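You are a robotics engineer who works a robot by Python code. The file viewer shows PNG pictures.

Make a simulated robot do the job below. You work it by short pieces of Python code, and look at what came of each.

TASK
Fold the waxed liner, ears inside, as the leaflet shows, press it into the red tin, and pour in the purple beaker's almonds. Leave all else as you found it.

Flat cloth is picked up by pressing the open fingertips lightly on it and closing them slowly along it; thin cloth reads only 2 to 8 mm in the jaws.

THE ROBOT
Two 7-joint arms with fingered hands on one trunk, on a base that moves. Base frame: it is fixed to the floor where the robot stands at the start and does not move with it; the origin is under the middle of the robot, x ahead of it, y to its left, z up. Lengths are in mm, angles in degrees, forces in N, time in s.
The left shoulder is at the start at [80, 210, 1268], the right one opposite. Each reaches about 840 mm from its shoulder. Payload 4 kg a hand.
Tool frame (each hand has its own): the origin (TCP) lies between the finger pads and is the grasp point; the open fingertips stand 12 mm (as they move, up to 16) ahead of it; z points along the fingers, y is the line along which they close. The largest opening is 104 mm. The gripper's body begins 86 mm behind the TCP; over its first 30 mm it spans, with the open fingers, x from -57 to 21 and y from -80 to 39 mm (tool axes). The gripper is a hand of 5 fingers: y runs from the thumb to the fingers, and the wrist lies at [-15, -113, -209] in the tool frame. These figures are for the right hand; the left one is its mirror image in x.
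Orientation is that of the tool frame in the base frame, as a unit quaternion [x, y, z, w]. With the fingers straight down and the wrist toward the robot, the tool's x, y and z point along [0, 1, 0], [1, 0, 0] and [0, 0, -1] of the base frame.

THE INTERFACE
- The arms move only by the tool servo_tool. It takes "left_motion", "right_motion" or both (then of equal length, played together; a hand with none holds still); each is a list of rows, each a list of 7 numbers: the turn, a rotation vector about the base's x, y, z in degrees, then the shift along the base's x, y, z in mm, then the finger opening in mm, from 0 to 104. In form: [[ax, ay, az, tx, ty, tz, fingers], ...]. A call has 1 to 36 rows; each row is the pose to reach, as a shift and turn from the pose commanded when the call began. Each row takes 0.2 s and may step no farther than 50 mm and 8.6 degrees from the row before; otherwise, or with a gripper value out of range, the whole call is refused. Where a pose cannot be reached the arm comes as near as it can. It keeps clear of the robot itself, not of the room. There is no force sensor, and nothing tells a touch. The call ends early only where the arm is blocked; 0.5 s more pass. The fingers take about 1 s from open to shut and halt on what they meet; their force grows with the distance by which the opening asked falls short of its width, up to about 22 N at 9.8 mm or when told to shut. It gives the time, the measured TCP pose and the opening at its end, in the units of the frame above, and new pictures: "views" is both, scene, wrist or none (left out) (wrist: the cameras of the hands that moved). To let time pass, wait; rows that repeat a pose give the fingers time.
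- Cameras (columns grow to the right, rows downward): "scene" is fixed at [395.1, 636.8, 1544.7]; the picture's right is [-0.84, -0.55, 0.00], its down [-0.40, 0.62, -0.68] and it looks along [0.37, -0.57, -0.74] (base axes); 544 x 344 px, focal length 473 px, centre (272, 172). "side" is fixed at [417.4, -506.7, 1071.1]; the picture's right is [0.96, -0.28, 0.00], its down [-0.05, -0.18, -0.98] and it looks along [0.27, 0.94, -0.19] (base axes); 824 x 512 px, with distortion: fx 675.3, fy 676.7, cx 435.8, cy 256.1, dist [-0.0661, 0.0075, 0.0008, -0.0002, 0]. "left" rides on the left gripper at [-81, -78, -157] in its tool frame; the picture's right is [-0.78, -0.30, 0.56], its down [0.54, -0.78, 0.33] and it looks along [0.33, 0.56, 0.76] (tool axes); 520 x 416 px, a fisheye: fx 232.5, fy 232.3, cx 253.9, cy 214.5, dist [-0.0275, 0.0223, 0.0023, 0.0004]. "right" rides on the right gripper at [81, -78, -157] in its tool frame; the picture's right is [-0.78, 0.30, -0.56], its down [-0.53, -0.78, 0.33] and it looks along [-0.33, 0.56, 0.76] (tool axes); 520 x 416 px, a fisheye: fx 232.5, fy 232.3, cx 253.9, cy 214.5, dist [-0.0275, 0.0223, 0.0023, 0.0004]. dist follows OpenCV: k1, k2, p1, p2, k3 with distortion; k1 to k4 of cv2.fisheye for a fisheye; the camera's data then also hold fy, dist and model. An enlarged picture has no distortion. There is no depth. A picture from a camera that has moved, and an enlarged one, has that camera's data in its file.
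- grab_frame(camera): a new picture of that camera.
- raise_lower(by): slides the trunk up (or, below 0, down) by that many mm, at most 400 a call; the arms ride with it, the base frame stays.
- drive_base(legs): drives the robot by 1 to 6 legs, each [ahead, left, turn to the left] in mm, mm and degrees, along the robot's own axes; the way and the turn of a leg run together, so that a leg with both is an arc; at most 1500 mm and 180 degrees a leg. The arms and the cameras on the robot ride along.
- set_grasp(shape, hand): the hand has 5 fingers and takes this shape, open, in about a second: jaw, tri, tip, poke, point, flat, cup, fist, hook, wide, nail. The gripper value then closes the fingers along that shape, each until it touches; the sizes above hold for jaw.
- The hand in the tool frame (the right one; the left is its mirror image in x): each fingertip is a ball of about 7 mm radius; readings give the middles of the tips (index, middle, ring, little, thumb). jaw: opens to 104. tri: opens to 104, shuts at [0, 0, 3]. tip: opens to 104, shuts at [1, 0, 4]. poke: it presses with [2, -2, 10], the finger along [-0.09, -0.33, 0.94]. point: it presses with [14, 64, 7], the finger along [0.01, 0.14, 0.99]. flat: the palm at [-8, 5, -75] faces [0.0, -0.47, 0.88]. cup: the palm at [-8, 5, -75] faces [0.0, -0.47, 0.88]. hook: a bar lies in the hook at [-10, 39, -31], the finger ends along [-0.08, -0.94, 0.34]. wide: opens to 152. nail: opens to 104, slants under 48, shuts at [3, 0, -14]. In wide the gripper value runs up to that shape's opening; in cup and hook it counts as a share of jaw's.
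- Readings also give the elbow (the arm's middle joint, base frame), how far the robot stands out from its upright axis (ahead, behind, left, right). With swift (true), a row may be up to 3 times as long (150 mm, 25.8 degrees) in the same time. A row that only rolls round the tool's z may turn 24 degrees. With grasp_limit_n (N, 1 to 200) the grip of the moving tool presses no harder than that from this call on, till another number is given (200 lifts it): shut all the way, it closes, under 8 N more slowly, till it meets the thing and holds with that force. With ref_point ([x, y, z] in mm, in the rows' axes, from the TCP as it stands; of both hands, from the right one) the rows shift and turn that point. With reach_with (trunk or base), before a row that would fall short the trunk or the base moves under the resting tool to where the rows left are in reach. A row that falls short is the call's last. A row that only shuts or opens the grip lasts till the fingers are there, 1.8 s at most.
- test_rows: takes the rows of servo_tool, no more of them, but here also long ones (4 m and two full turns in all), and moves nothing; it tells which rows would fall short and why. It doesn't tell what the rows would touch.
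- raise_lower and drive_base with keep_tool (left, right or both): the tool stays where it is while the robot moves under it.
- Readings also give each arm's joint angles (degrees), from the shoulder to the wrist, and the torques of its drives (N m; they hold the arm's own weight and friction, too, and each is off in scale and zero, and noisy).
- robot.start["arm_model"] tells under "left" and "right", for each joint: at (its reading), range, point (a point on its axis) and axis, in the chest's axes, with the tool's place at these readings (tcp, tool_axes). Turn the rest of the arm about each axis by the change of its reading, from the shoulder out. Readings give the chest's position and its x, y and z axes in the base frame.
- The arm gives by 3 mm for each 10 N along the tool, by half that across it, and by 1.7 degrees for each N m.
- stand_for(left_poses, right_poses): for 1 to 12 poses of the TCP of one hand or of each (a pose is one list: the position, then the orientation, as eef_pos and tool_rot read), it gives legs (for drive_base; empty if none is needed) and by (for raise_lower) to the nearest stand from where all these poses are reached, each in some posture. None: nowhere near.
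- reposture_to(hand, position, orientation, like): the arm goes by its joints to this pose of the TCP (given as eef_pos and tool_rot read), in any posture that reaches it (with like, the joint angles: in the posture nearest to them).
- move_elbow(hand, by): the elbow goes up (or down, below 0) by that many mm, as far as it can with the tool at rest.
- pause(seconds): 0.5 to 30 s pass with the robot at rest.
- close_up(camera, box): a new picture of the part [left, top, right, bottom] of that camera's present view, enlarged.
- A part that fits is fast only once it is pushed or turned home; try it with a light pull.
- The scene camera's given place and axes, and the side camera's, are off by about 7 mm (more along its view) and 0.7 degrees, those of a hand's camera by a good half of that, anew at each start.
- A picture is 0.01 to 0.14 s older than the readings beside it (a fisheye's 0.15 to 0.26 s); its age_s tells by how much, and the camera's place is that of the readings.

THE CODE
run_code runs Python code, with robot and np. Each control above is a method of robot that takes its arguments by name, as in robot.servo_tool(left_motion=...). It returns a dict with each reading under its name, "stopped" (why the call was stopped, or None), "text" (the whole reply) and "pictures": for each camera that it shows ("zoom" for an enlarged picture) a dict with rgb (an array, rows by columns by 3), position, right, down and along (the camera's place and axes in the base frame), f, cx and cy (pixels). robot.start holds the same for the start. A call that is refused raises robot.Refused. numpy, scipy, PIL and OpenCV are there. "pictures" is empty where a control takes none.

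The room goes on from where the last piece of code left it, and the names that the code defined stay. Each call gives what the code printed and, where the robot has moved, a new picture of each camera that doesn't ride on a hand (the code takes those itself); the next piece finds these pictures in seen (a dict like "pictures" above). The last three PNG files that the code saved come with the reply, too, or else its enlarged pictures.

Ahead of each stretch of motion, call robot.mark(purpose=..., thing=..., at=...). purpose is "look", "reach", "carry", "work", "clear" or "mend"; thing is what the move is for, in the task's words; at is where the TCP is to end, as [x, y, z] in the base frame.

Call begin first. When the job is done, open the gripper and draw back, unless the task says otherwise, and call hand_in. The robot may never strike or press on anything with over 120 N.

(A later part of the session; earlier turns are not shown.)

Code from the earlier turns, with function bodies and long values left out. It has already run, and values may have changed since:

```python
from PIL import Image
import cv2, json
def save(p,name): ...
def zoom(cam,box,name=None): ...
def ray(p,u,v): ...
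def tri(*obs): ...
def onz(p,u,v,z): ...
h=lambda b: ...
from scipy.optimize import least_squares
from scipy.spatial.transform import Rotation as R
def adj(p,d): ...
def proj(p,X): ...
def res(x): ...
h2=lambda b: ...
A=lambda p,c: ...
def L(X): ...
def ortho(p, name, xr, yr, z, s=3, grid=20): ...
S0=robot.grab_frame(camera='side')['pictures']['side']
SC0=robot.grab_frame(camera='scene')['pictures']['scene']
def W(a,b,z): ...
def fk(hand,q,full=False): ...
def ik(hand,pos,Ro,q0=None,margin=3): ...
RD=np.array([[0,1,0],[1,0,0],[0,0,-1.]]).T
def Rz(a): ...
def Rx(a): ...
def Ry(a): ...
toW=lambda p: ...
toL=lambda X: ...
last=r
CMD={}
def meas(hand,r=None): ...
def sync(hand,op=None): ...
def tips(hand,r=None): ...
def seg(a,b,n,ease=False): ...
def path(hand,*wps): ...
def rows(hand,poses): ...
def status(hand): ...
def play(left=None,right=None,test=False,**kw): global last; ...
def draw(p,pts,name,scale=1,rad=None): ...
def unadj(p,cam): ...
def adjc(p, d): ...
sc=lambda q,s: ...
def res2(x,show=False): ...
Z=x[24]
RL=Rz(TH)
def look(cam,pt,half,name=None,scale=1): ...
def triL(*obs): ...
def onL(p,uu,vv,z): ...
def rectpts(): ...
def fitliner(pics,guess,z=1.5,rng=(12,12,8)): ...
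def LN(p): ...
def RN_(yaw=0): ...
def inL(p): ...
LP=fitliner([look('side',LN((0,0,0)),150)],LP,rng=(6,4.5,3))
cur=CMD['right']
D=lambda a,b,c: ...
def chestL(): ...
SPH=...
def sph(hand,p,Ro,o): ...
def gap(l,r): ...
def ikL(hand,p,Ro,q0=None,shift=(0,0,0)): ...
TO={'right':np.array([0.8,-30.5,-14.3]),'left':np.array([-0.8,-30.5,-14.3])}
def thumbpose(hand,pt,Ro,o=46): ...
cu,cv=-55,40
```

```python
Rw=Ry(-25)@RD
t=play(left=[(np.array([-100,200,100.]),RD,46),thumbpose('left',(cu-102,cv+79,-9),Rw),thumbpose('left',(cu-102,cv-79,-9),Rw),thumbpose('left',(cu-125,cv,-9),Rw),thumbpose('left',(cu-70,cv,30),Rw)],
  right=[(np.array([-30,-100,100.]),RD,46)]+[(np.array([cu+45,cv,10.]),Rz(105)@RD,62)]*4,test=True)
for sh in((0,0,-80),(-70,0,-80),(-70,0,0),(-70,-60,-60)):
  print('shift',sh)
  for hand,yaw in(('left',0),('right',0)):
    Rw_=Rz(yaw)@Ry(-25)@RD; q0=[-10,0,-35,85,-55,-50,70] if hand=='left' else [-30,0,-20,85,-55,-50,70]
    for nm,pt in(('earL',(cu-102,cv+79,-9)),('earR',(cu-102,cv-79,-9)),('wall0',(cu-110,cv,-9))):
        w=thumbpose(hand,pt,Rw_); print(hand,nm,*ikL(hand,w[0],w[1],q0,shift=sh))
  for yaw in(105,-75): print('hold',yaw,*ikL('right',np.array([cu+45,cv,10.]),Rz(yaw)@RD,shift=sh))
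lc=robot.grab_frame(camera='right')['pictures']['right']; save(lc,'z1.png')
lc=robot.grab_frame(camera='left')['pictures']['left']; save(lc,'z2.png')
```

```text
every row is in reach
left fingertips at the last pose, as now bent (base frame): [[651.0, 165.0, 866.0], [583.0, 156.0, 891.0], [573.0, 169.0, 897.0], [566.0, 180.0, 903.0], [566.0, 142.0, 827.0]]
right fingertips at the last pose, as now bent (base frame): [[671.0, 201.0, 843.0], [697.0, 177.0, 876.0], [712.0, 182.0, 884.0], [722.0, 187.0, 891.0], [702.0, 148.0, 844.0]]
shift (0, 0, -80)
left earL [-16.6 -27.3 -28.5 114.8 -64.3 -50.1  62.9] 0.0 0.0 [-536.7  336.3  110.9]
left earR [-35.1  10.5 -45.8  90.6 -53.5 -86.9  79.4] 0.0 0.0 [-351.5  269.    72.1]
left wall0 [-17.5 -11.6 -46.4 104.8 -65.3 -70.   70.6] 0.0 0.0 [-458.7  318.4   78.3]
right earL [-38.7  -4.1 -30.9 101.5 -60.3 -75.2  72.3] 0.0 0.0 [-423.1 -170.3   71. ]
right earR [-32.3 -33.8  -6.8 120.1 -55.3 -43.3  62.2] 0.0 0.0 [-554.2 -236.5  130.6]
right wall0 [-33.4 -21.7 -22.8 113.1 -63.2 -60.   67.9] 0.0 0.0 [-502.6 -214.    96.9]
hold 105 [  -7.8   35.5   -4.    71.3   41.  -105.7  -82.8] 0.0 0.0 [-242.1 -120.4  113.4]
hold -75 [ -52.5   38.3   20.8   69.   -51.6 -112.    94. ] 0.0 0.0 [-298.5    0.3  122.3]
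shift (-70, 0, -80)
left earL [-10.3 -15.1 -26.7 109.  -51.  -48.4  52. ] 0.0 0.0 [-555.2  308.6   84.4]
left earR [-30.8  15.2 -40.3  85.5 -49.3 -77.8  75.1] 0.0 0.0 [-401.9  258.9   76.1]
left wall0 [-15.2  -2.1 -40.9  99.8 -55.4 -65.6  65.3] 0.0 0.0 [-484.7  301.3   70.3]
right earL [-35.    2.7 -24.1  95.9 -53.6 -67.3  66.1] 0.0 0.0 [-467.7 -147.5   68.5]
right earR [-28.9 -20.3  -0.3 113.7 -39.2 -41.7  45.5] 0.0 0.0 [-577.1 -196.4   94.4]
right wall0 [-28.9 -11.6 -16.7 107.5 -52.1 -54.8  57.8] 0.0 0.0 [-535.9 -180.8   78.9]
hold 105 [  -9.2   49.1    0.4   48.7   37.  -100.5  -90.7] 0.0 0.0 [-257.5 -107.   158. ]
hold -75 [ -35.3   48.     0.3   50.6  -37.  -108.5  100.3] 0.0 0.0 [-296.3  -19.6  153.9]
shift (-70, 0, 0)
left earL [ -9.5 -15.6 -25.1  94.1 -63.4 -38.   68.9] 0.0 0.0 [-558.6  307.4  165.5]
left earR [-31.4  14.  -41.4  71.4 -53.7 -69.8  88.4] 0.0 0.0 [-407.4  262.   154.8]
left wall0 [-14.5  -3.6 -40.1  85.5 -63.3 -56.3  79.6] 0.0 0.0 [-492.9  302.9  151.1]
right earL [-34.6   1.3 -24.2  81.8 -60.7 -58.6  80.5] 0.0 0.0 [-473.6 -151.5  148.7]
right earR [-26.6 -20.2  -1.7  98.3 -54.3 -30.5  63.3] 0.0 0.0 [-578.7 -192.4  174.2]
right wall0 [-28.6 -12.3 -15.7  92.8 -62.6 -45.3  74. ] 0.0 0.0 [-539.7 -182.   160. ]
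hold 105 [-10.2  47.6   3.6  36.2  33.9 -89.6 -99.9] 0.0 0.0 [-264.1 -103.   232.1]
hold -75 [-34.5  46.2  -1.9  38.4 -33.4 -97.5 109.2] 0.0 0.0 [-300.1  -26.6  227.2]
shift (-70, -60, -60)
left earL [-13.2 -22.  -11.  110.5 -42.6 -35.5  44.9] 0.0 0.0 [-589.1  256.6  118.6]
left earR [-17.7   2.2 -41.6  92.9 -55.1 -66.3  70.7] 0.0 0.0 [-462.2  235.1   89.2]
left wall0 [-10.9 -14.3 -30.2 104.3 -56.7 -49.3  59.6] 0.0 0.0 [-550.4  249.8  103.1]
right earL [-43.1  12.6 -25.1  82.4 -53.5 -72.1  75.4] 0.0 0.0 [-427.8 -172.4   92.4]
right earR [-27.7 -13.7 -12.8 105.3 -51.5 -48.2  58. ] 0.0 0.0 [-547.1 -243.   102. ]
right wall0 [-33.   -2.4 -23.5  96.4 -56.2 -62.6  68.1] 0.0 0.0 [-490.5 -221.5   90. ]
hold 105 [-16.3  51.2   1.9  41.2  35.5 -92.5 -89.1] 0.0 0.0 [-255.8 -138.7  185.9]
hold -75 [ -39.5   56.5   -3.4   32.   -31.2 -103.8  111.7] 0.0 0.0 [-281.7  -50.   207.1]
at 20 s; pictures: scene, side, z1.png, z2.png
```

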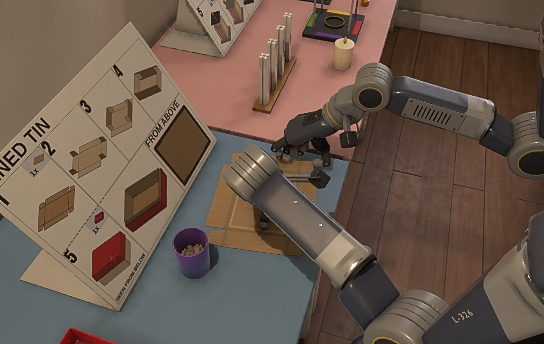

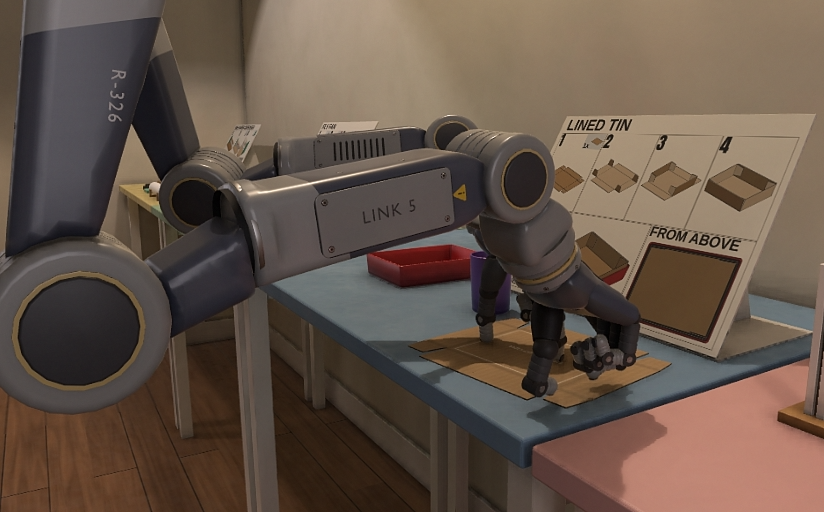

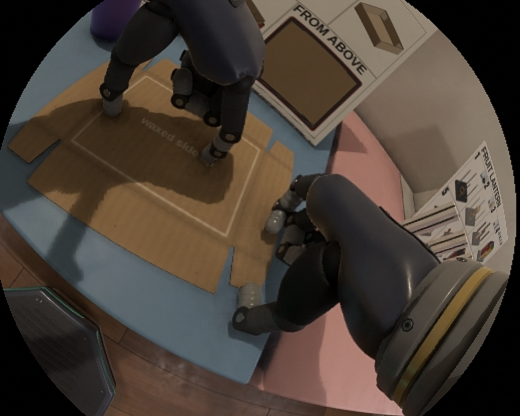

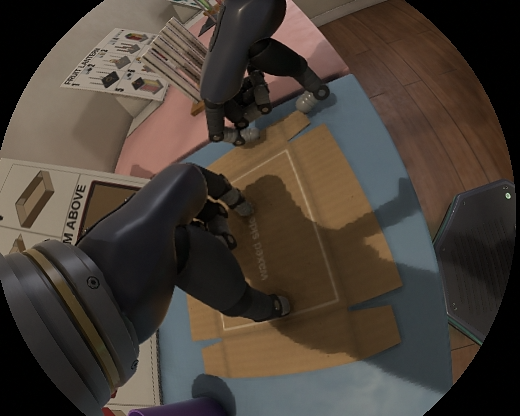

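```python
SCa=A(SC0,'scene')
print('rack',onL(SCa,262,112,0),onL(SCa,297,57,0),'candle',onL(SCa,344,66,0), 'rod top',triL((SCa,263,55),(A(S0,'side'),826,266)))
def slide(hand,LP0,LP1,n,dz=0):
    p,Ro,o=CMD[hand]; pl=Rz(-LP0[2])@(p-np.r_[LP0[:2],0]); Rl=Rz(-LP0[2])@Ro; out=[]
    for i in range(1,n+1):
        t=i/n; t=0.5*t+0.5*(3*t*t-2*t**3); q=np.array(LP0)+(np.array(LP1)-LP0)*t
        out.append((np.r_[q[:2],dz*min(1,i/2)]+Rz(q[2])@pl,Rz(q[2])@Rl,o))
    return out
LP1=np.array([-55,40,90.])
sl=[CMD['left']]*3+slide('left',LP,LP1,16,dz=1.5)
pr_=path('right',((-32,-110,45),Rz(15)@RD,50,3),((-25,-175,75),Rz(75)@RD,70,9,True))
pr2=pr_+[pr_[-1]]*(len(sl)-len(pr_))
print([gap(a,b)[0] for a,b in zip(sl,pr2)])
robot.mark(purpose='work',thing='waxed liner, slide its end over the table edge',at=toW(sl[-1][0]).tolist())
play(left=sl,right=pr_)
LP=fitliner([look('side',np.r_[LP1[:2],0],150),look('scene',np.r_[LP1[:2],0],190,'z1.png',1.5)],LP1,rng=(9,9,8))
```

```text
rack [ 104.  -242.9    0. ] [  86.6 -484.6    0. ] candle [ -41.3 -483.8    0. ] rod top (array([ 104.8, -259.4,  142. ]), array([3.5, 3.5]))
[np.float64(37.9), np.float64(41.9), np.float64(44.7), np.float64(47.2), np.float64(51.0), np.float64(61.1), np.float64(68.7), np.float64(77.0), np.float64(86.1), np.float64(95.9), np.float64(105.6), np.float64(114.6), np.float64(117.2), np.float64(119.9), np.float64(121.7), np.float64(116.0), np.float64(110.7), np.float64(106.1), np.float64(102.5)]
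t 24.7 stopped None
left pos [-71.   31.5  11.7] err [ 3.2 -4.8  4.2] rot err [-0.4 -1.1 -0.1] open 77.8 / 80.0 idx [-24.1  38.4   8.6] thumb [-119.3   23.7    7.9]
   q [-22.6, 11.0, -32.5, 90.1, -28.2, -82.2, 64.7] tq [0.19, 2.69, -0.13, 2.2, 0.51, -0.83, -0.07]
right pos [ -24.2 -175.4   74.4] err [ 0.8 -0.4 -0.6] rot err [ 0.2  0.2 -0. ] open 69.9 / 70.0 idx [ -13.3 -134.4   71.6] thumb [ -35.3 -216.6   72.3]
   q [13.2, 25.8, 12.5, 83.4, 33.8, -111.9, -87.8] tq [0.15, 9.2, -0.02, 5.01, 0.76, 0.04, -0.03]
liner [-61.8  33.7 102.1] score 0.19
at 25 s; pictures: scene, side, z1.png
```

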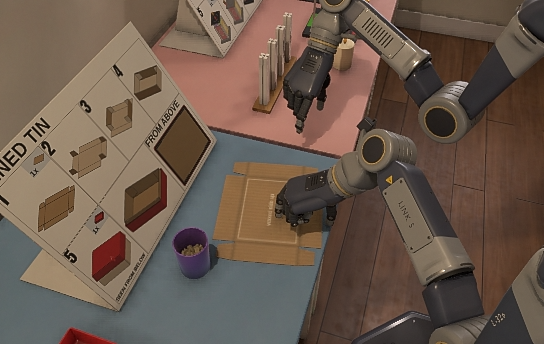

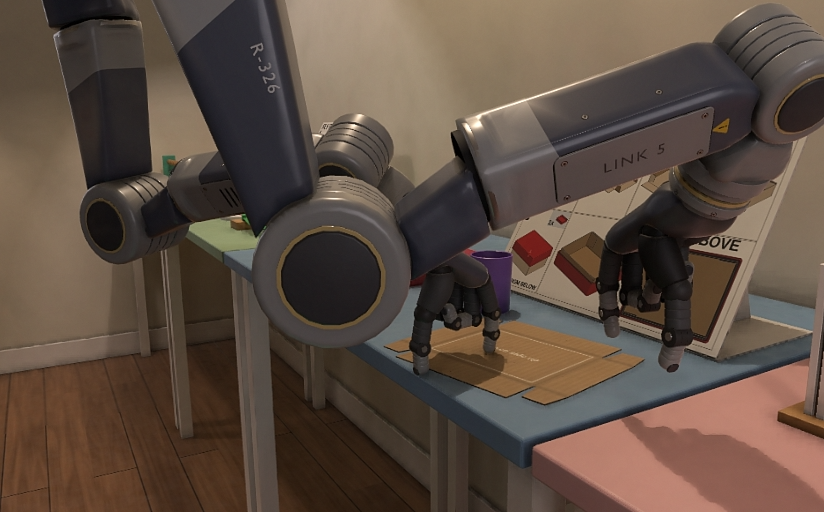

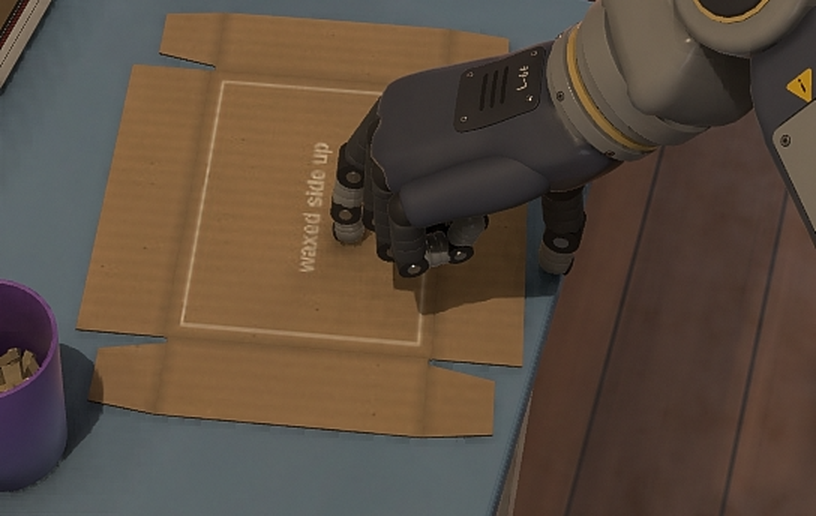

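```python
ps=[look('scene',(-10,25,0),200),look('right',(-10,25,0),140,'z2.png',1.5)]
LP=fitliner(ps[:1],(-5,25,18),rng=(18,18,9))
LP=fitliner(ps,LP,rng=(1.5,1.5,1))
im=ortho(ps[0],'z1.png',(-170,190),(-180,230),Z,s=2.4)
print([LN(p) for p in((100,80,0),(100,-80,0),(-100,80,0),(-100,-80,0),(88,115,0),(-88,115,0))])
```

```text
liner [-4.5 25.6 12.1] score 0.56
liner [-2.5 26.5 12.1] score 0.71
[array([ 78.5, 125.7,   0. ]), array([112. , -30.7,   0. ]), array([-117.1,   83.8,    0. ]), array([-83.5, -72.7,   0. ]), array([ 59.4, 157.4,   0. ]), array([-112.7,  120.5,    0. ])]
at 25 s; pictures: z2.png, z1.png
```

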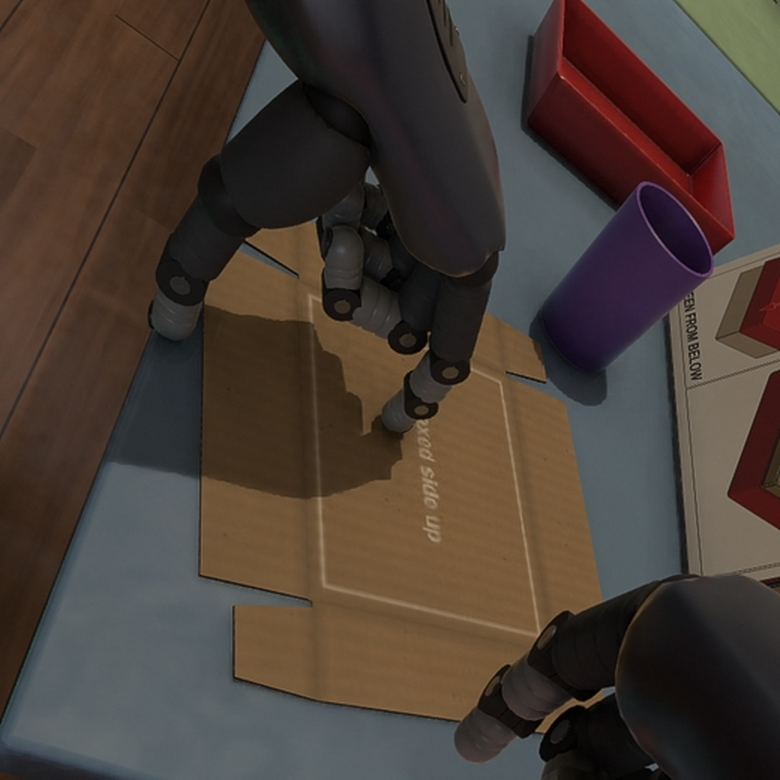

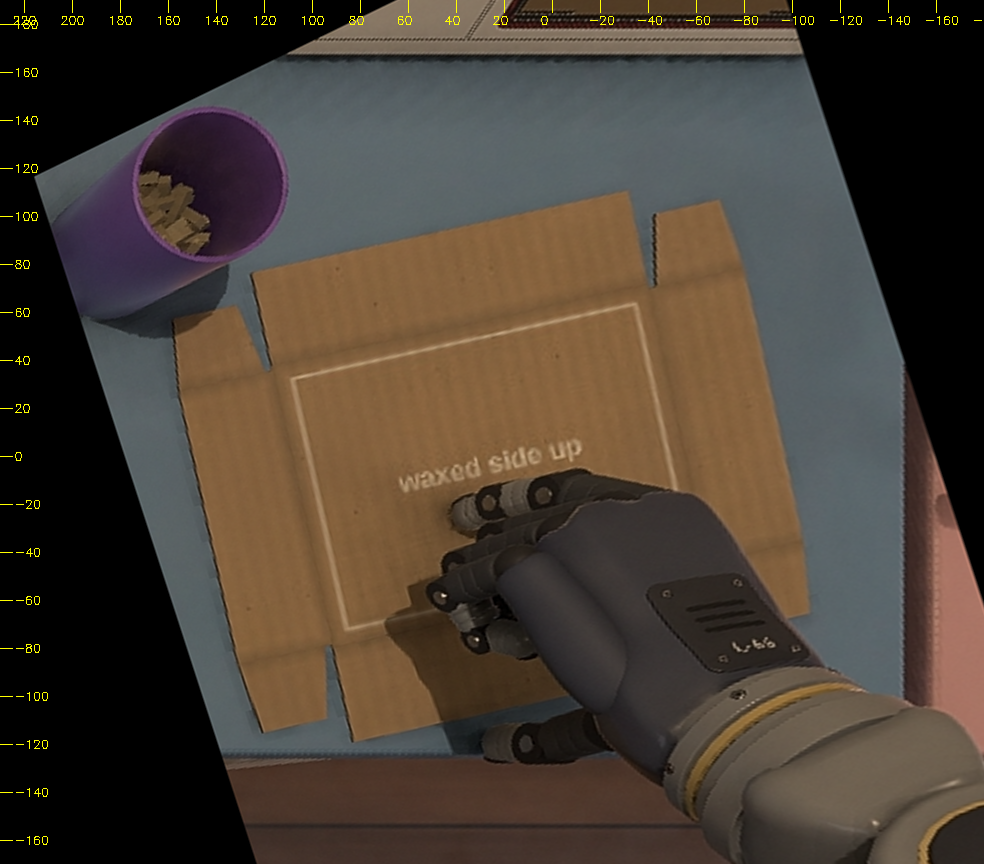

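```python
Rw=Ry(-25)@RD
print(ikL('right',np.array([120,16,-6.]),Rz(90)@RD))
for sh in((0,0,0),(-60,0,0)):
  for yaw in (0,-20):
    for pt in((-200,130,-9),(-150,110,25),(-150,135,-9),(-210,60,-9)):
        w=thumbpose('left',pt,Rz(yaw)@Rw); print(sh,yaw,pt,*ikL('left',w[0],w[1],[-10,-10,-35,85,-60,-50,70],shift=sh))
lp=path('left',((-75,45,50),Rz(9)@RD,70,3),thumbpose('left',(-205,128,30),Rw)+(8,True))
rp=path('right',((40,-70,70),Rz(85)@RD,55,4),((121,16,25),Rz(90)@RD,46,4),((121,16,2),Rz(90)@RD,46,3))
print([float(gap(a,b)[0]) for a,b in zip(lp,rp)])
t=play(left=lp+[thumbpose('left',(-210,60,-9),Rw)],right=rp+[rp[-1]],test=True)
```

```text
(array([ -6.4,  57.1,   8.1,  16.4,  31.3, -74.9, -97.5]), np.float64(0.0), np.float64(0.0), array([-157.8, -112. ,  269.5]))
(0, 0, 0) 0 (-200, 130, -9) [-22.2 -33.4 -24.5 102.1 -82.3 -45.   88.6] 0.0 0.0 [-554.9  359.4  209.2]
(0, 0, 0) 0 (-150, 110, 25) [-14.2 -25.4 -29.1 105.  -69.7 -45.7  71.6] 0.0 0.0 [-529.1  328.2  186.1]
(0, 0, 0) 0 (-150, 135, -9) [-15.  -27.8 -22.3 100.5 -74.3 -37.7  78.5] 0.0 0.0 [-540.5  331.2  192.9]
(0, 0, 0) 0 (-210, 60, -9) [-18.8 -22.6 -42.   94.4 -79.8 -60.1  88.6] 0.0 0.0 [-509.   337.2  178.3]
(0, 0, 0) -20 (-200, 130, -9) [-23.6 -38.1 -12.  105.6 -72.4 -16.5  71.7] 0.0 0.0 [-573.1  368.1  225.7]
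(0, 0, 0) -20 (-150, 110, 25) [-29.5 -28.1  -8.6 108.8 -44.3 -25.7  46.3] 0.0 0.0 [-527.7  364.2  194.4]
(0, 0, 0) -20 (-150, 135, -9) [-31.4 -30.   -2.8 103.3 -49.4 -17.8  53.8] 0.0 0.0 [-533.2  371.2  199.8]
(0, 0, 0) -20 (-210, 60, -9) [-23.8 -29.5 -26.8 100.3 -75.9 -31.9  75. ] 0.0 0.0 [-536.8  357.5  197.3]
(-60, 0, 0) 0 (-200, 130, -9) [-13.7 -25.7 -23.3  99.5 -72.5 -38.   76.8] 0.0 0.0 [-592.2  325.8  187.3]
(-60, 0, 0) 0 (-150, 110, 25) [ -9.3 -15.7 -28.1 100.4 -59.  -43.5  62.7] 0.0 0.0 [-546.9  307.9  165.4]
(-60, 0, 0) 0 (-150, 135, -9) [ -8.7 -18.4 -22.4  96.  -62.9 -34.5  67.1] 0.0 0.0 [-561.4  307.5  170.7]
(-60, 0, 0) 0 (-210, 60, -9) [-14.2 -15.8 -39.4  92.3 -72.6 -54.6  82. ] 0.0 0.0 [-541.9  318.7  165. ]
(-60, 0, 0) -20 (-200, 130, -9) [-31.7 -27.8  -2.4 102.3 -46.3 -18.6  50.8] 0.0 0.0 [-584.5  366.8  193.5]
(-60, 0, 0) -20 (-150, 110, 25) [-28.6 -17.9  -2.4 103.4 -24.8 -26.   27.5] 0.0 0.0 [-548.4  336.8  170.2]
(-60, 0, 0) -20 (-150, 135, -9) [-39.4 -20.2   9.1  98.1 -27.5 -19.1  34.6] 0.0 0.0 [-547.4  357.8  174.9]
(-60, 0, 0) -20 (-210, 60, -9) [-18.5 -21.7 -24.   97.6 -59.8 -27.   59.3] 0.0 0.0 [-570.3  331.3  177.7]
[105.8, 94.2, 76.6, 74.2, 92.6, 122.7, 158.8, 186.3, 204.5, 220.1, 231.2]
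every row is in reach
left fingertips at the last pose, as now bent (base frame): [[563.0, 162.0, 827.0], [495.0, 153.0, 852.0], [486.0, 166.0, 858.0], [479.0, 177.0, 864.0], [479.0, 139.0, 788.0]]
right fingertips at the last pose, as now bent (base frame): [[809.0, 227.0, 818.0], [830.0, 185.0, 868.0], [846.0, 186.0, 876.0], [857.0, 188.0, 883.0], [831.0, 145.0, 819.0]]
at 25 s; pictures: scene, side
```

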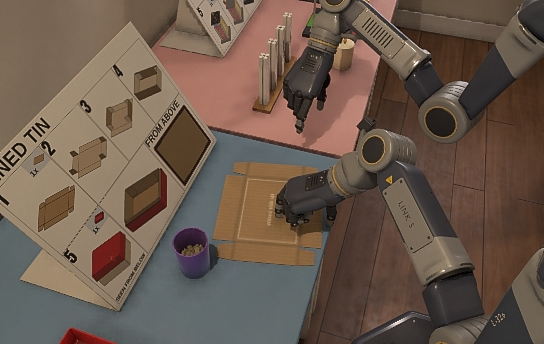

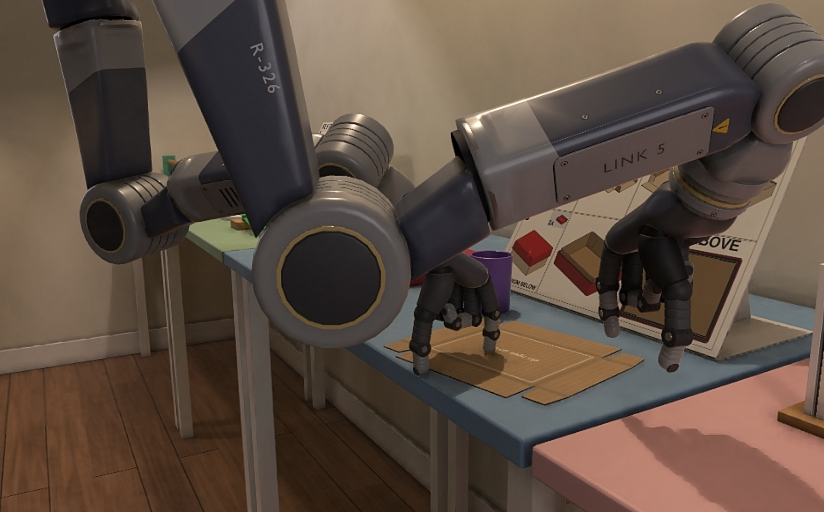

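```python
c=CMD['left']
lp=path('left',(c[0]+[0,0,14],c[1],80,1),((-80,48,55),Rz(9)@RD,72,2),thumbpose('left',(-205,128,30),Rw)+(9,True))
rp=path('right',((40,-70,70),Rz(85)@RD,55,4),((121,16,25),Rz(90)@RD,46,4),((121,16,0),Rz(90)@RD,46,3),((121,16,-7),Rz(90)@RD,46,2))
robot.mark(purpose='reach',thing='waxed liner, far edge',at=toW((121,16,-7)).tolist())
play(left=lp,right=rp)
print(last['chest position'])
n1=look('side',(110,16,5),80,'z1.png'); n2=look('scene',(100,16,5),90,'z2.png',1.5)
```

```text
t 27.8 stopped None
left pos [-170.6  126.6   29.2] err [ 0.8 -2.2 -0.7] rot err [-0.   0.4 -0.2] open 45.4 / 46.0 idx [-151.5  125.6   52.3] thumb [-200.9  125.2   28. ]
   q [-26.5, -33.9, -26.0, 109.9, -76.9, -51.4, 81.1] tq [0.49, -0.65, -1.53, 5.55, -0.81, 0.21, -0.02]
right pos [122.3  19.   -4.8] err [1.3 3.  2.2] rot err [ 0.4  0.2 -0.2] open 45.6 / 46.0 idx [121.7  48.8   9.5] thumb [120.9 -12.   10.2]
   q [-5.8, 57.6, 4.2, 15.7, 35.1, -74.4, -97.1] tq [-0.04, 14.16, 0.77, 4.5, 0.53, 0.26, -0.09]
[229.5, 87.2, 1267.0]
at 28 s; pictures: scene, side, z1.png, z2.png
```

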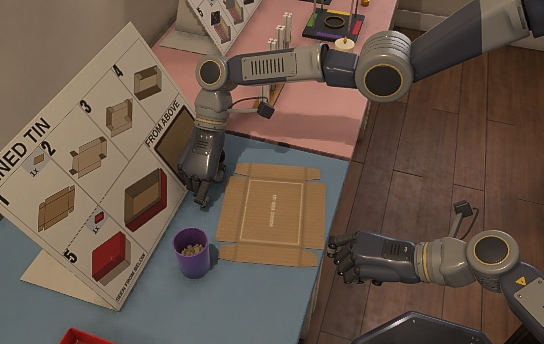

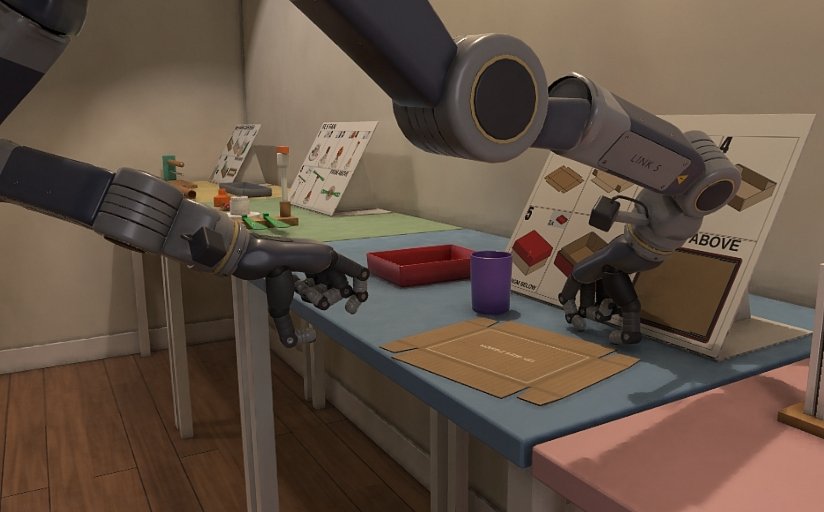

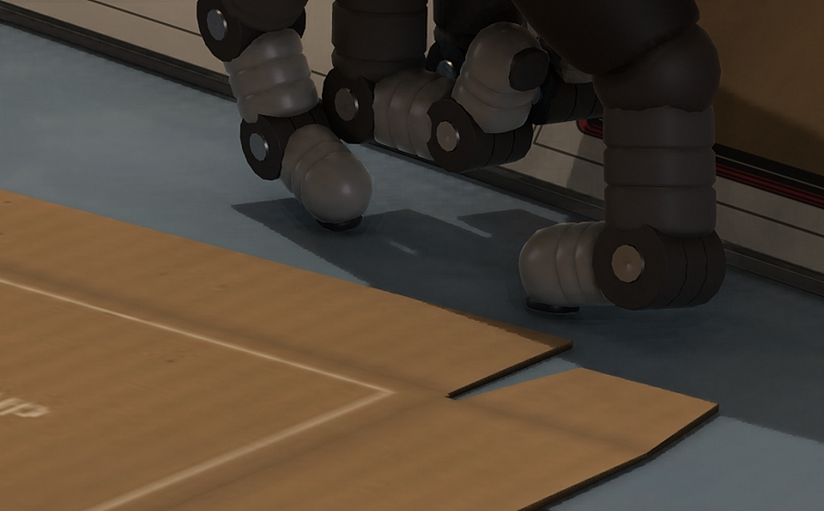

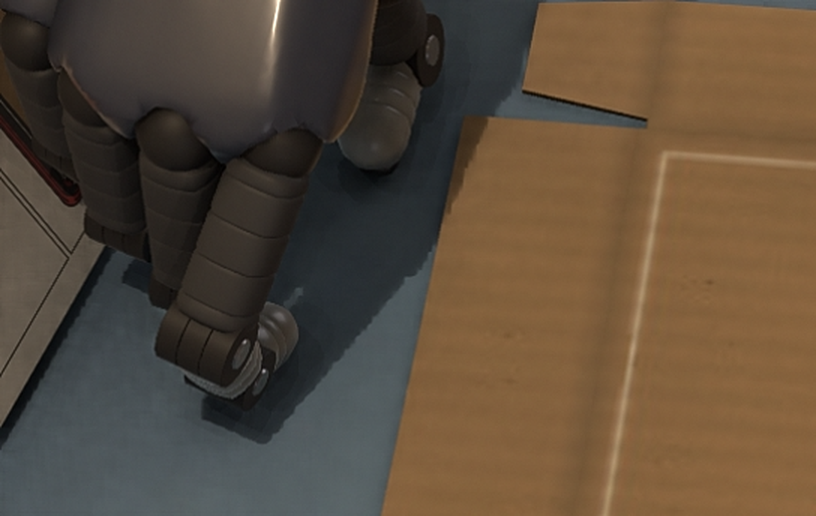

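```python
LP=fitliner([look('scene',np.r_[LP[:2],0],190),look('side',np.r_[LP[:2],0],150)],LP,rng=(6,6,4))
robot.mark(purpose='work',thing='waxed liner, draw it over the table edge',at=toW((10,16,-8)).tolist())
play(right=path('right',((114,16,-8.5),Rz(90)@RD,46,2),((45,16,-8.5),Rz(90)@RD,46,8)))
ps=[look('scene',(-50,25,0),190,'z1.png',1.5),look('side',(-50,25,0),150,'z2.png')]
LP=fitliner(ps,(-58,25,4),rng=(12,12,7))
```

```text
liner [-9.1 27.5 12.4] score 1.29
t 30.3 stopped None
right pos [48.  16.3 -6. ] err [3.  0.3 2.5] rot err [ 0.2  0.1 -0.3] open 46.7 / 46.0 idx [47.4 46.2  8.2] thumb [ 46.6 -14.6   9.1]
   q [-7.5, 36.0, 3.9, 52.2, 35.0, -86.0, -88.1] tq [-0.35, 9.77, 0.03, 3.66, 0.5, -0.27, 0.07]
liner [-61.6  35.4   3. ] score 1.31
at 30 s; pictures: scene, side, z1.png, z2.png
```

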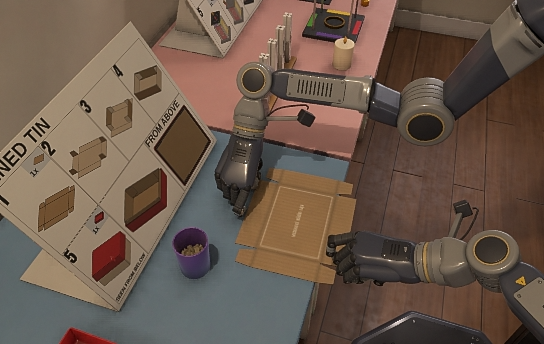

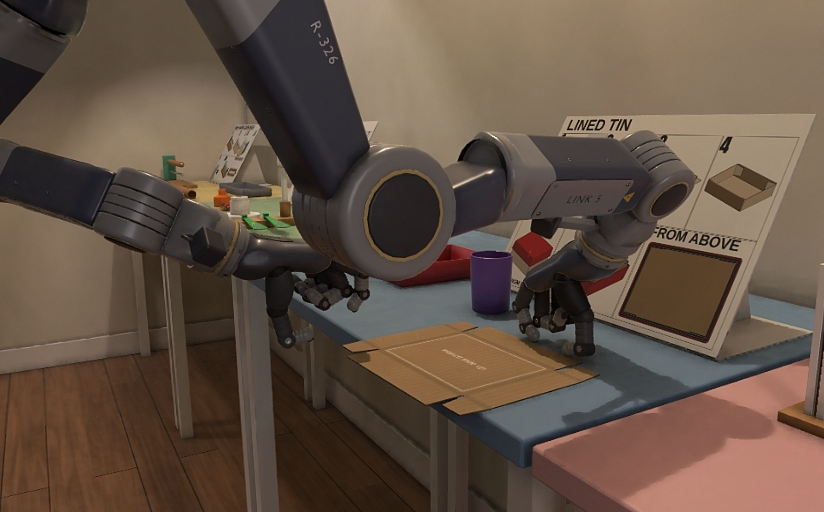

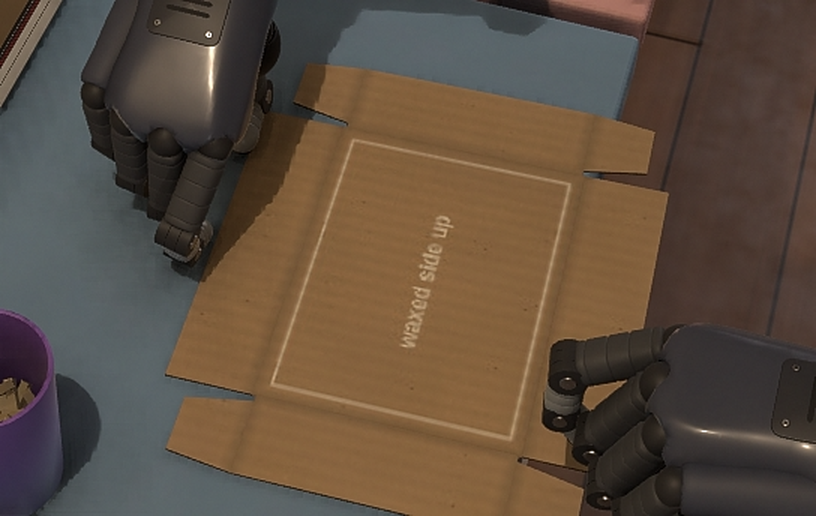

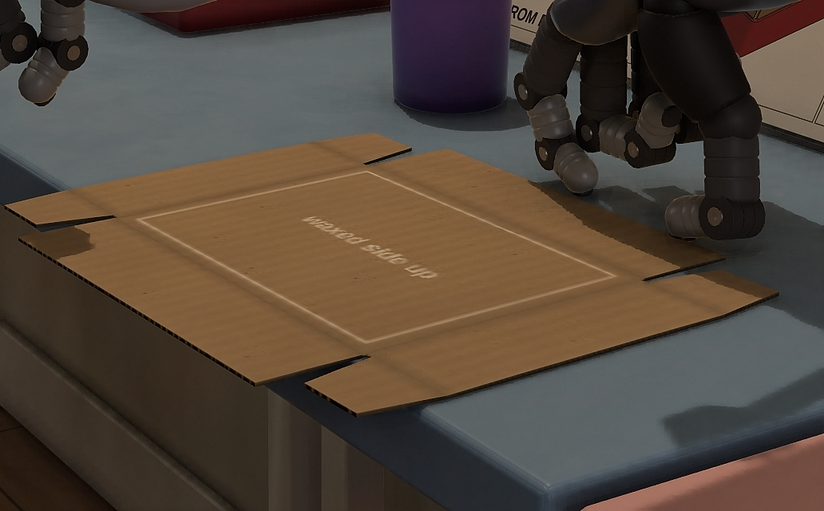

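```python
play(right=path('right',((12,16,-8.5),Rz(90)@RD,46,5),((16,16,6),Rz(90)@RD,46,2),((-20,16,32),Rz(93)@RD,66,3),((-58,16,24),Rz(95)@RD,66,2),((-60,16,13),Rz(95)@RD,66,2),((-60,16,7.5),Rz(95)@RD,66,2)))
ps=[look('scene',(-90,35,0),190,'z1.png',1.5),look('side',(-90,35,0),150,'z2.png'),look('right',(-90,60,0),130,'z3.png',1.5)]
LP=fitliner(ps[:2],(-94,36,1),rng=(6,6,4))
for p in ps: fitliner([p],LP,rng=(3,3,1))
```

```text
t 33.9 stopped None
right pos [-59.9  18.1   8.7] err [0.1 2.1 1.2] rot err [0.  0.1 0. ] open 65.6 / 66.0 idx [-63.2  57.   10. ] thumb [-56.  -22.7  10.8]
   q [-9.1, 17.6, 2.2, 80.6, 36.6, -95.9, -84.1] tq [0.06, 6.27, 0.14, 3.31, 0.11, 0.08, -0.04]
liner [-91.   45.6  -2. ] score 1.02
liner [-91.   44.9  -1.9] score 0.54
liner [-90.9  46.2  -2.2] score 0.61
liner [-88.5  46.1  -2.2] score 0.5
at 34 s; pictures: scene, side, z1.png, z2.png, z3.png
```

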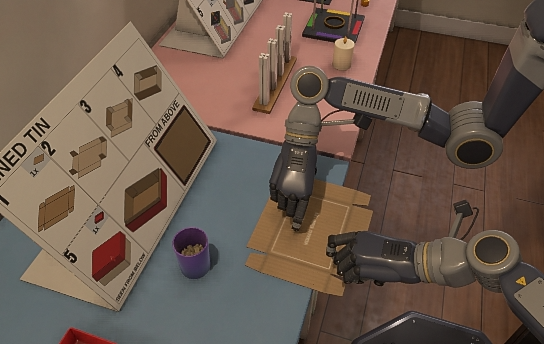

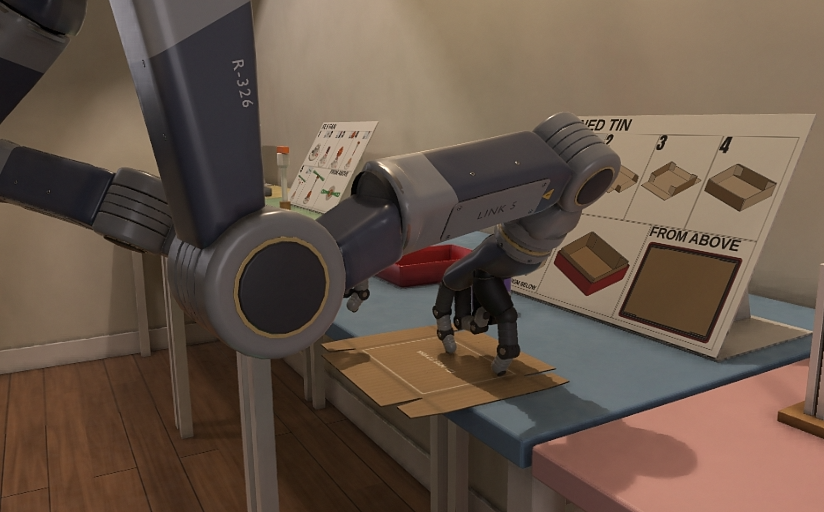

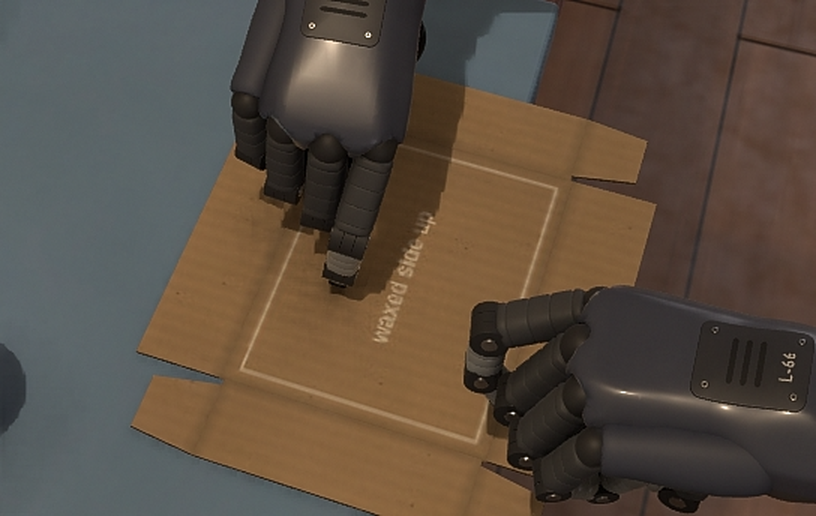

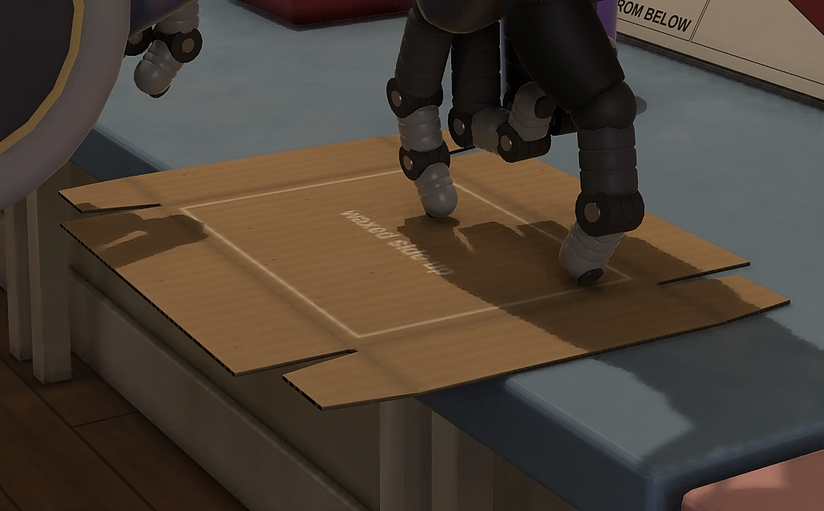

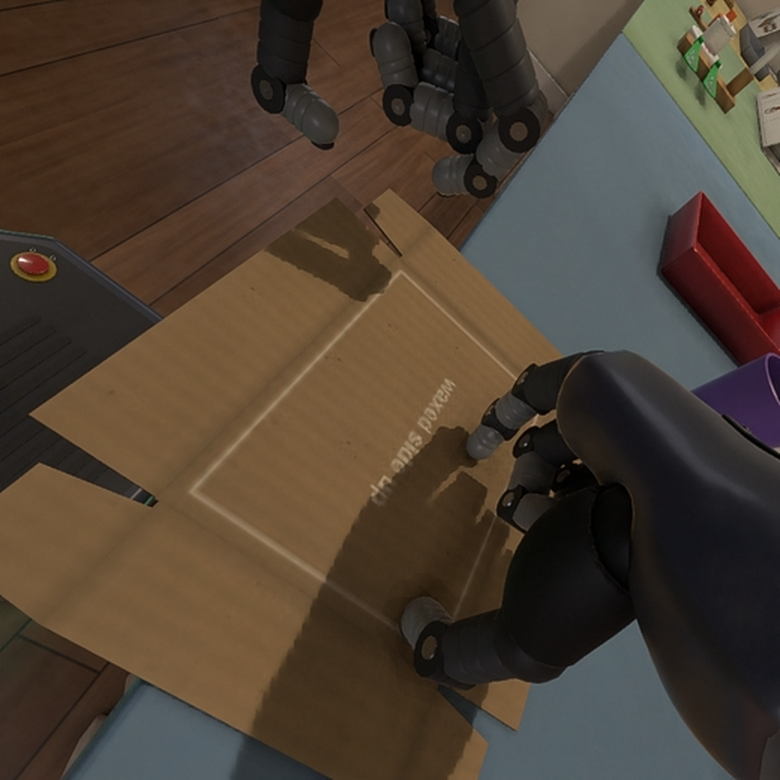

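```python
LP=np.array([-90.5,45.7,-2.1])
TO['left']=np.array([-0.8,-29.5,-14.3])
def tp(hand,pt,Ro,o=46):  # thumb tip at liner point pt, hand turned Ro in the liner's axes
    return thumbpose(hand,LN(pt),Rz(LP[2])@Ro,o)
def arc2(th,s,off=9.3):
    t=np.radians(th); return s*np.cos(t)+off*np.sin(t), 0.75+s*np.sin(t)-off*np.cos(t)   # outward, up
def near_ear(hand,sg,ths,s=20):
    return [tp(hand,(-58-arc2(t,s)[0],sg*102,arc2(t,s)[1]),Rw) for t in ths]
lp=path('left',tp('left',(-108,102,12),Rw)+(2,),tp('left',(-104,102,-11),Rw)+(2,),tp('left',(-79,102,-11),Rw)+(3,))
lp+=near_ear('left',1,[5,20,35,50,65,80,95,108,120,120])
c=CMD['right']
print(min(gap(a,c)[0] for a in lp))
robot.mark(purpose='work',thing='waxed liner, near left ear',at=toW(lp[-1][0]).tolist())
play(left=lp,right=[(c[0]+[0,0,-1.5],c[1],c[2])])
n1=look('right',LN((-58,100,15)),60,'z1.png',1.5); n2=look('left',LN((-58,100,15)),70,'z2.png',1.5)
play(left=path('left',tp('left',(-70,102,22),Rw)+(2,),tp('left',(-90,104,16),Rw)+(2,)))
n3=look('right',LN((-58,100,15)),60,'z3.png',1.5); n4=look('left',LN((-58,100,15)),70)
```

```text
55.2
t 37.8 stopped None
left pos [-108.9  146.    23.3] err [ 1.1 -3.3  1.1] rot err [ 0.2 -0.   0.1] open 46.4 / 46 idx [-88.  144.4  49. ] thumb [-143.2  146.    23.6]
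   q [-27.0, -27.9, -13.0, 108.2, -63.5, -40.6, 69.9] tq [0.05, -0.25, -1.01, 6.08, -0.81, 0.5, 0.06]
right pos [-58.7  18.6  10.6] err [1.3 2.6 4.6] rot err [0.5 0.2 0.1] open 65.3 / 66.0 idx [-62.4  58.7  10.9] thumb [-52.9 -18.8  12.8]
   q [-9.0, 17.7, 2.4, 80.2, 37.1, -95.8, -84.5] tq [-0.01, 5.92, 0.03, 2.69, -0.26, 0.11, -0.1]
t 39.1 stopped None
left pos [-145.4  152.    16.6] err [-1.5 -0.5  1.1] rot err [ 0.2 -0.2  0.1] open 46.7 / 46.0 idx [-124.6  150.5   42.4] thumb [-179.7  152.    16.8]
   q [-27.4, -34.2, -15.9, 108.9, -72.9, -41.0, 79.1] tq [0.2, -0.53, -0.94, 5.84, -0.67, 0.32, -0.02]
at 39 s; pictures: scene, side, z1.png, z2.png, z3.png
```

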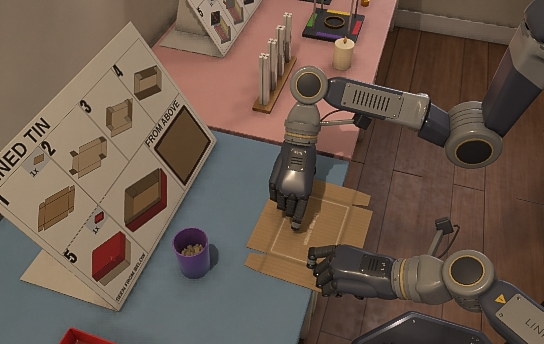

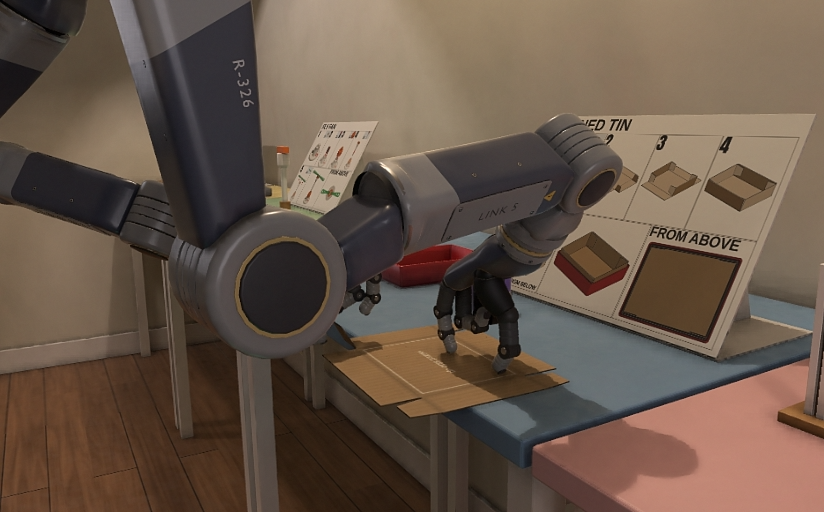

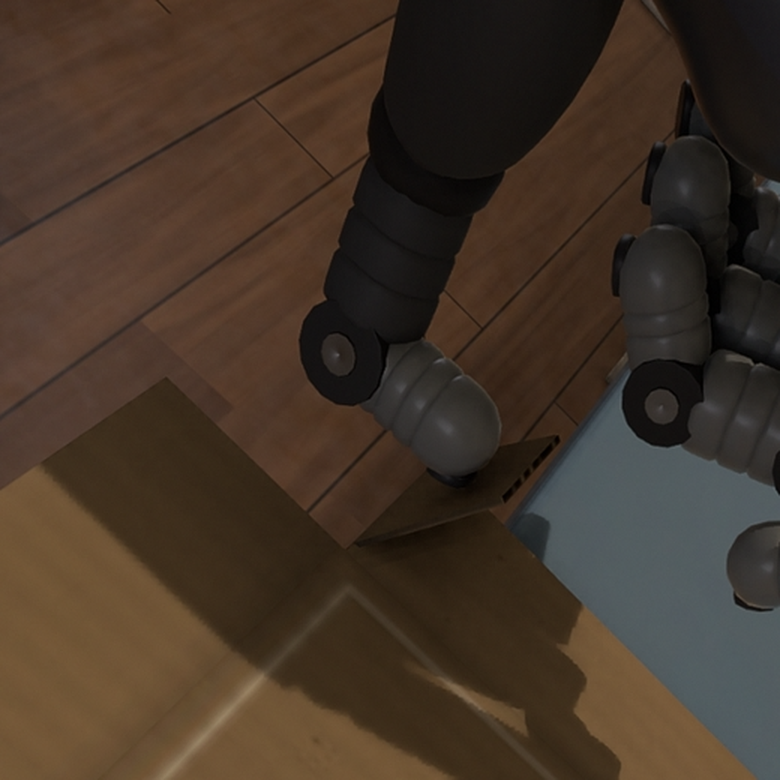

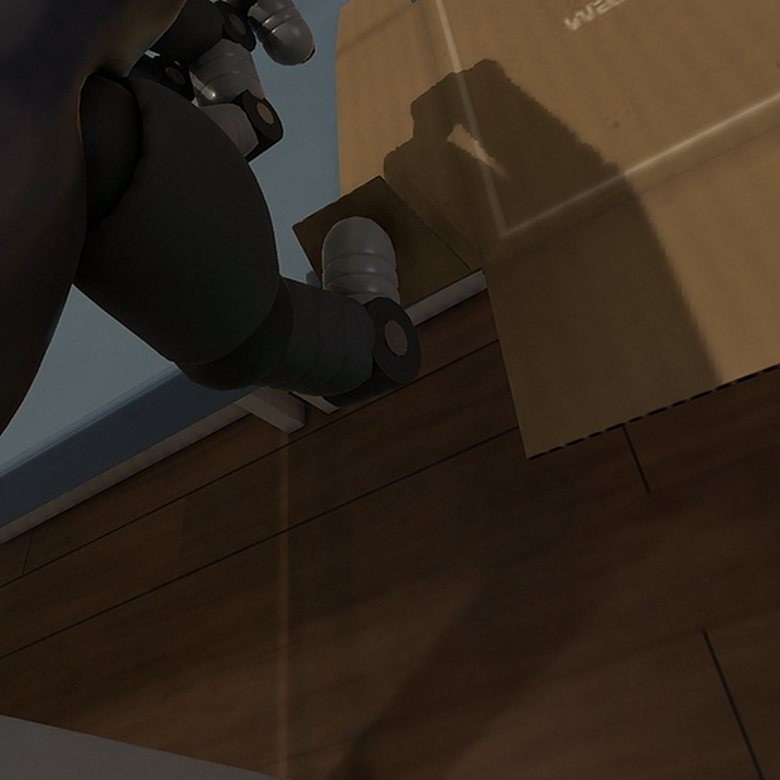

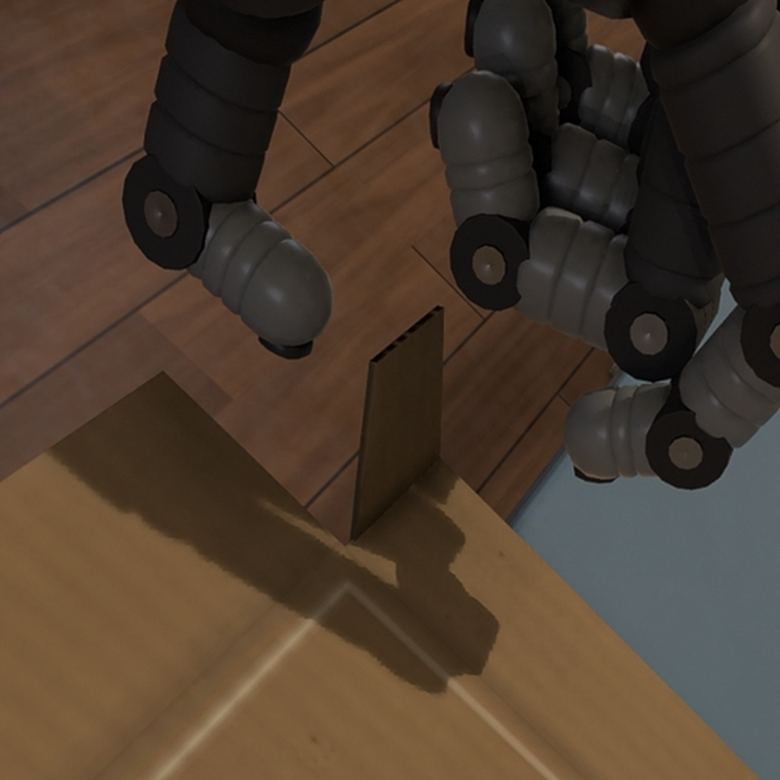

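```python
def Ra(ax,a): return R.from_rotvec(np.array(ax,float)*np.radians(a)).as_matrix()
def wallpt(sg,al,uu,rad,nrm=0):  # point on a short wall (sg=+1 left): along u, radial from hinge, inner normal
    a=np.radians(al); return np.array([uu,sg*(80+rad*np.cos(a)-nrm*np.sin(a)),0.75+rad*np.sin(a)+nrm*np.cos(a)])
def earpt(sg,su,al,be,s,rad,nrm=0):  # su=-1 near, +1 far
    b=np.radians(be); return wallpt(sg,al,su*(58+s*np.cos(b)-nrm*np.sin(b)),rad,s*np.sin(b)+nrm*np.cos(b))
def longpt(su,ga,vv,rad,nrm=0):
    g=np.radians(ga); return np.array([su*(59.7+rad*np.cos(g)-nrm*np.sin(g)),vv,0.75+rad*np.sin(g)+nrm*np.cos(g)])
ANG=dict(wl=0,wr=0,ln=0,lf=0,eln=0,elf=0,ern=0,erf=0)
def polys(a):
    P_=[[(-53.8,-72.8,1.5),(53.8,-72.8,1.5),(53.8,72.8,1.5),(-53.8,72.8,1.5)]]
    for sg,k in((1,'l'),(-1,'r')):
        al=a['w'+k]; P_.append([wallpt(sg,al,*q) for q in((-58,0),(58,0),(58,40),(-58,40))])
        for su,j in((-1,'n'),(1,'f')): P_.append([earpt(sg,su,al,a['e'+k+j],*q) for q in((0,2),(30,9),(30,35.7),(0,40))])
    for su,j in((-1,'n'),(1,'f')): P_.append([longpt(su,a['l'+j],*q) for q in((-80,0),(80,0),(80,40),(-80,40))])
    return P_
def overlay(p,name,scale=1.5,a=None,z0=0):
    im=np.array(Image.fromarray(p['rgb']).resize((int(p['rgb'].shape[1]*scale),int(p['rgb'].shape[0]*scale)),Image.LANCZOS))
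    im=(255*(im/255.)**0.7).astype(np.uint8)
    for P_ in polys(a or ANG):
        c=(proj(p,np.array([toW(LN(q)+[0,0,z0]) for q in P_]))+.5)*scale-.5
        cv2.polylines(im,[np.round(c).astype(np.int32)],True,(0,255,0),1)
    Image.fromarray(im).save(name)
def fitang(f,obs,x0):
    def r_(x):
        return np.concatenate([proj(p,toW(LN(f(x,*arg))))[0]-np.array(sc(px,s_)) for p,s_,px,arg in obs])
    s=least_squares(r_,x0); print(np.round(s.x,1),'rms px',np.round(np.sqrt(np.mean(s.fun**2)),1)); return s.x
fe=lambda x,s,rad:earpt(1,-1,0,x[0],s,rad)+np.array([x[1],x[2],0])
fitang(fe,[(n1,1.5,(504,499),(30,9)),(n1,1.5,(558,437),(30,35.7)),(n1,1.5,(353,544),(0,2))],[120,0,0])
fitang(fe,[(n3,1.5,(372,361),(30,9)),(n3,1.5,(441,307),(30,35.7)),(n3,1.5,(353,541),(0,2))],[90,0,0])
ANG['eln']=85; overlay(n3,'z1.png'); overlay(n4,'z2.png')
```

```text
[121.5   2.3   3. ] rms px 0.3
[59.4  2.8  3.9] rms px 0.9
at 39 s; pictures: z1.png, z2.png
```

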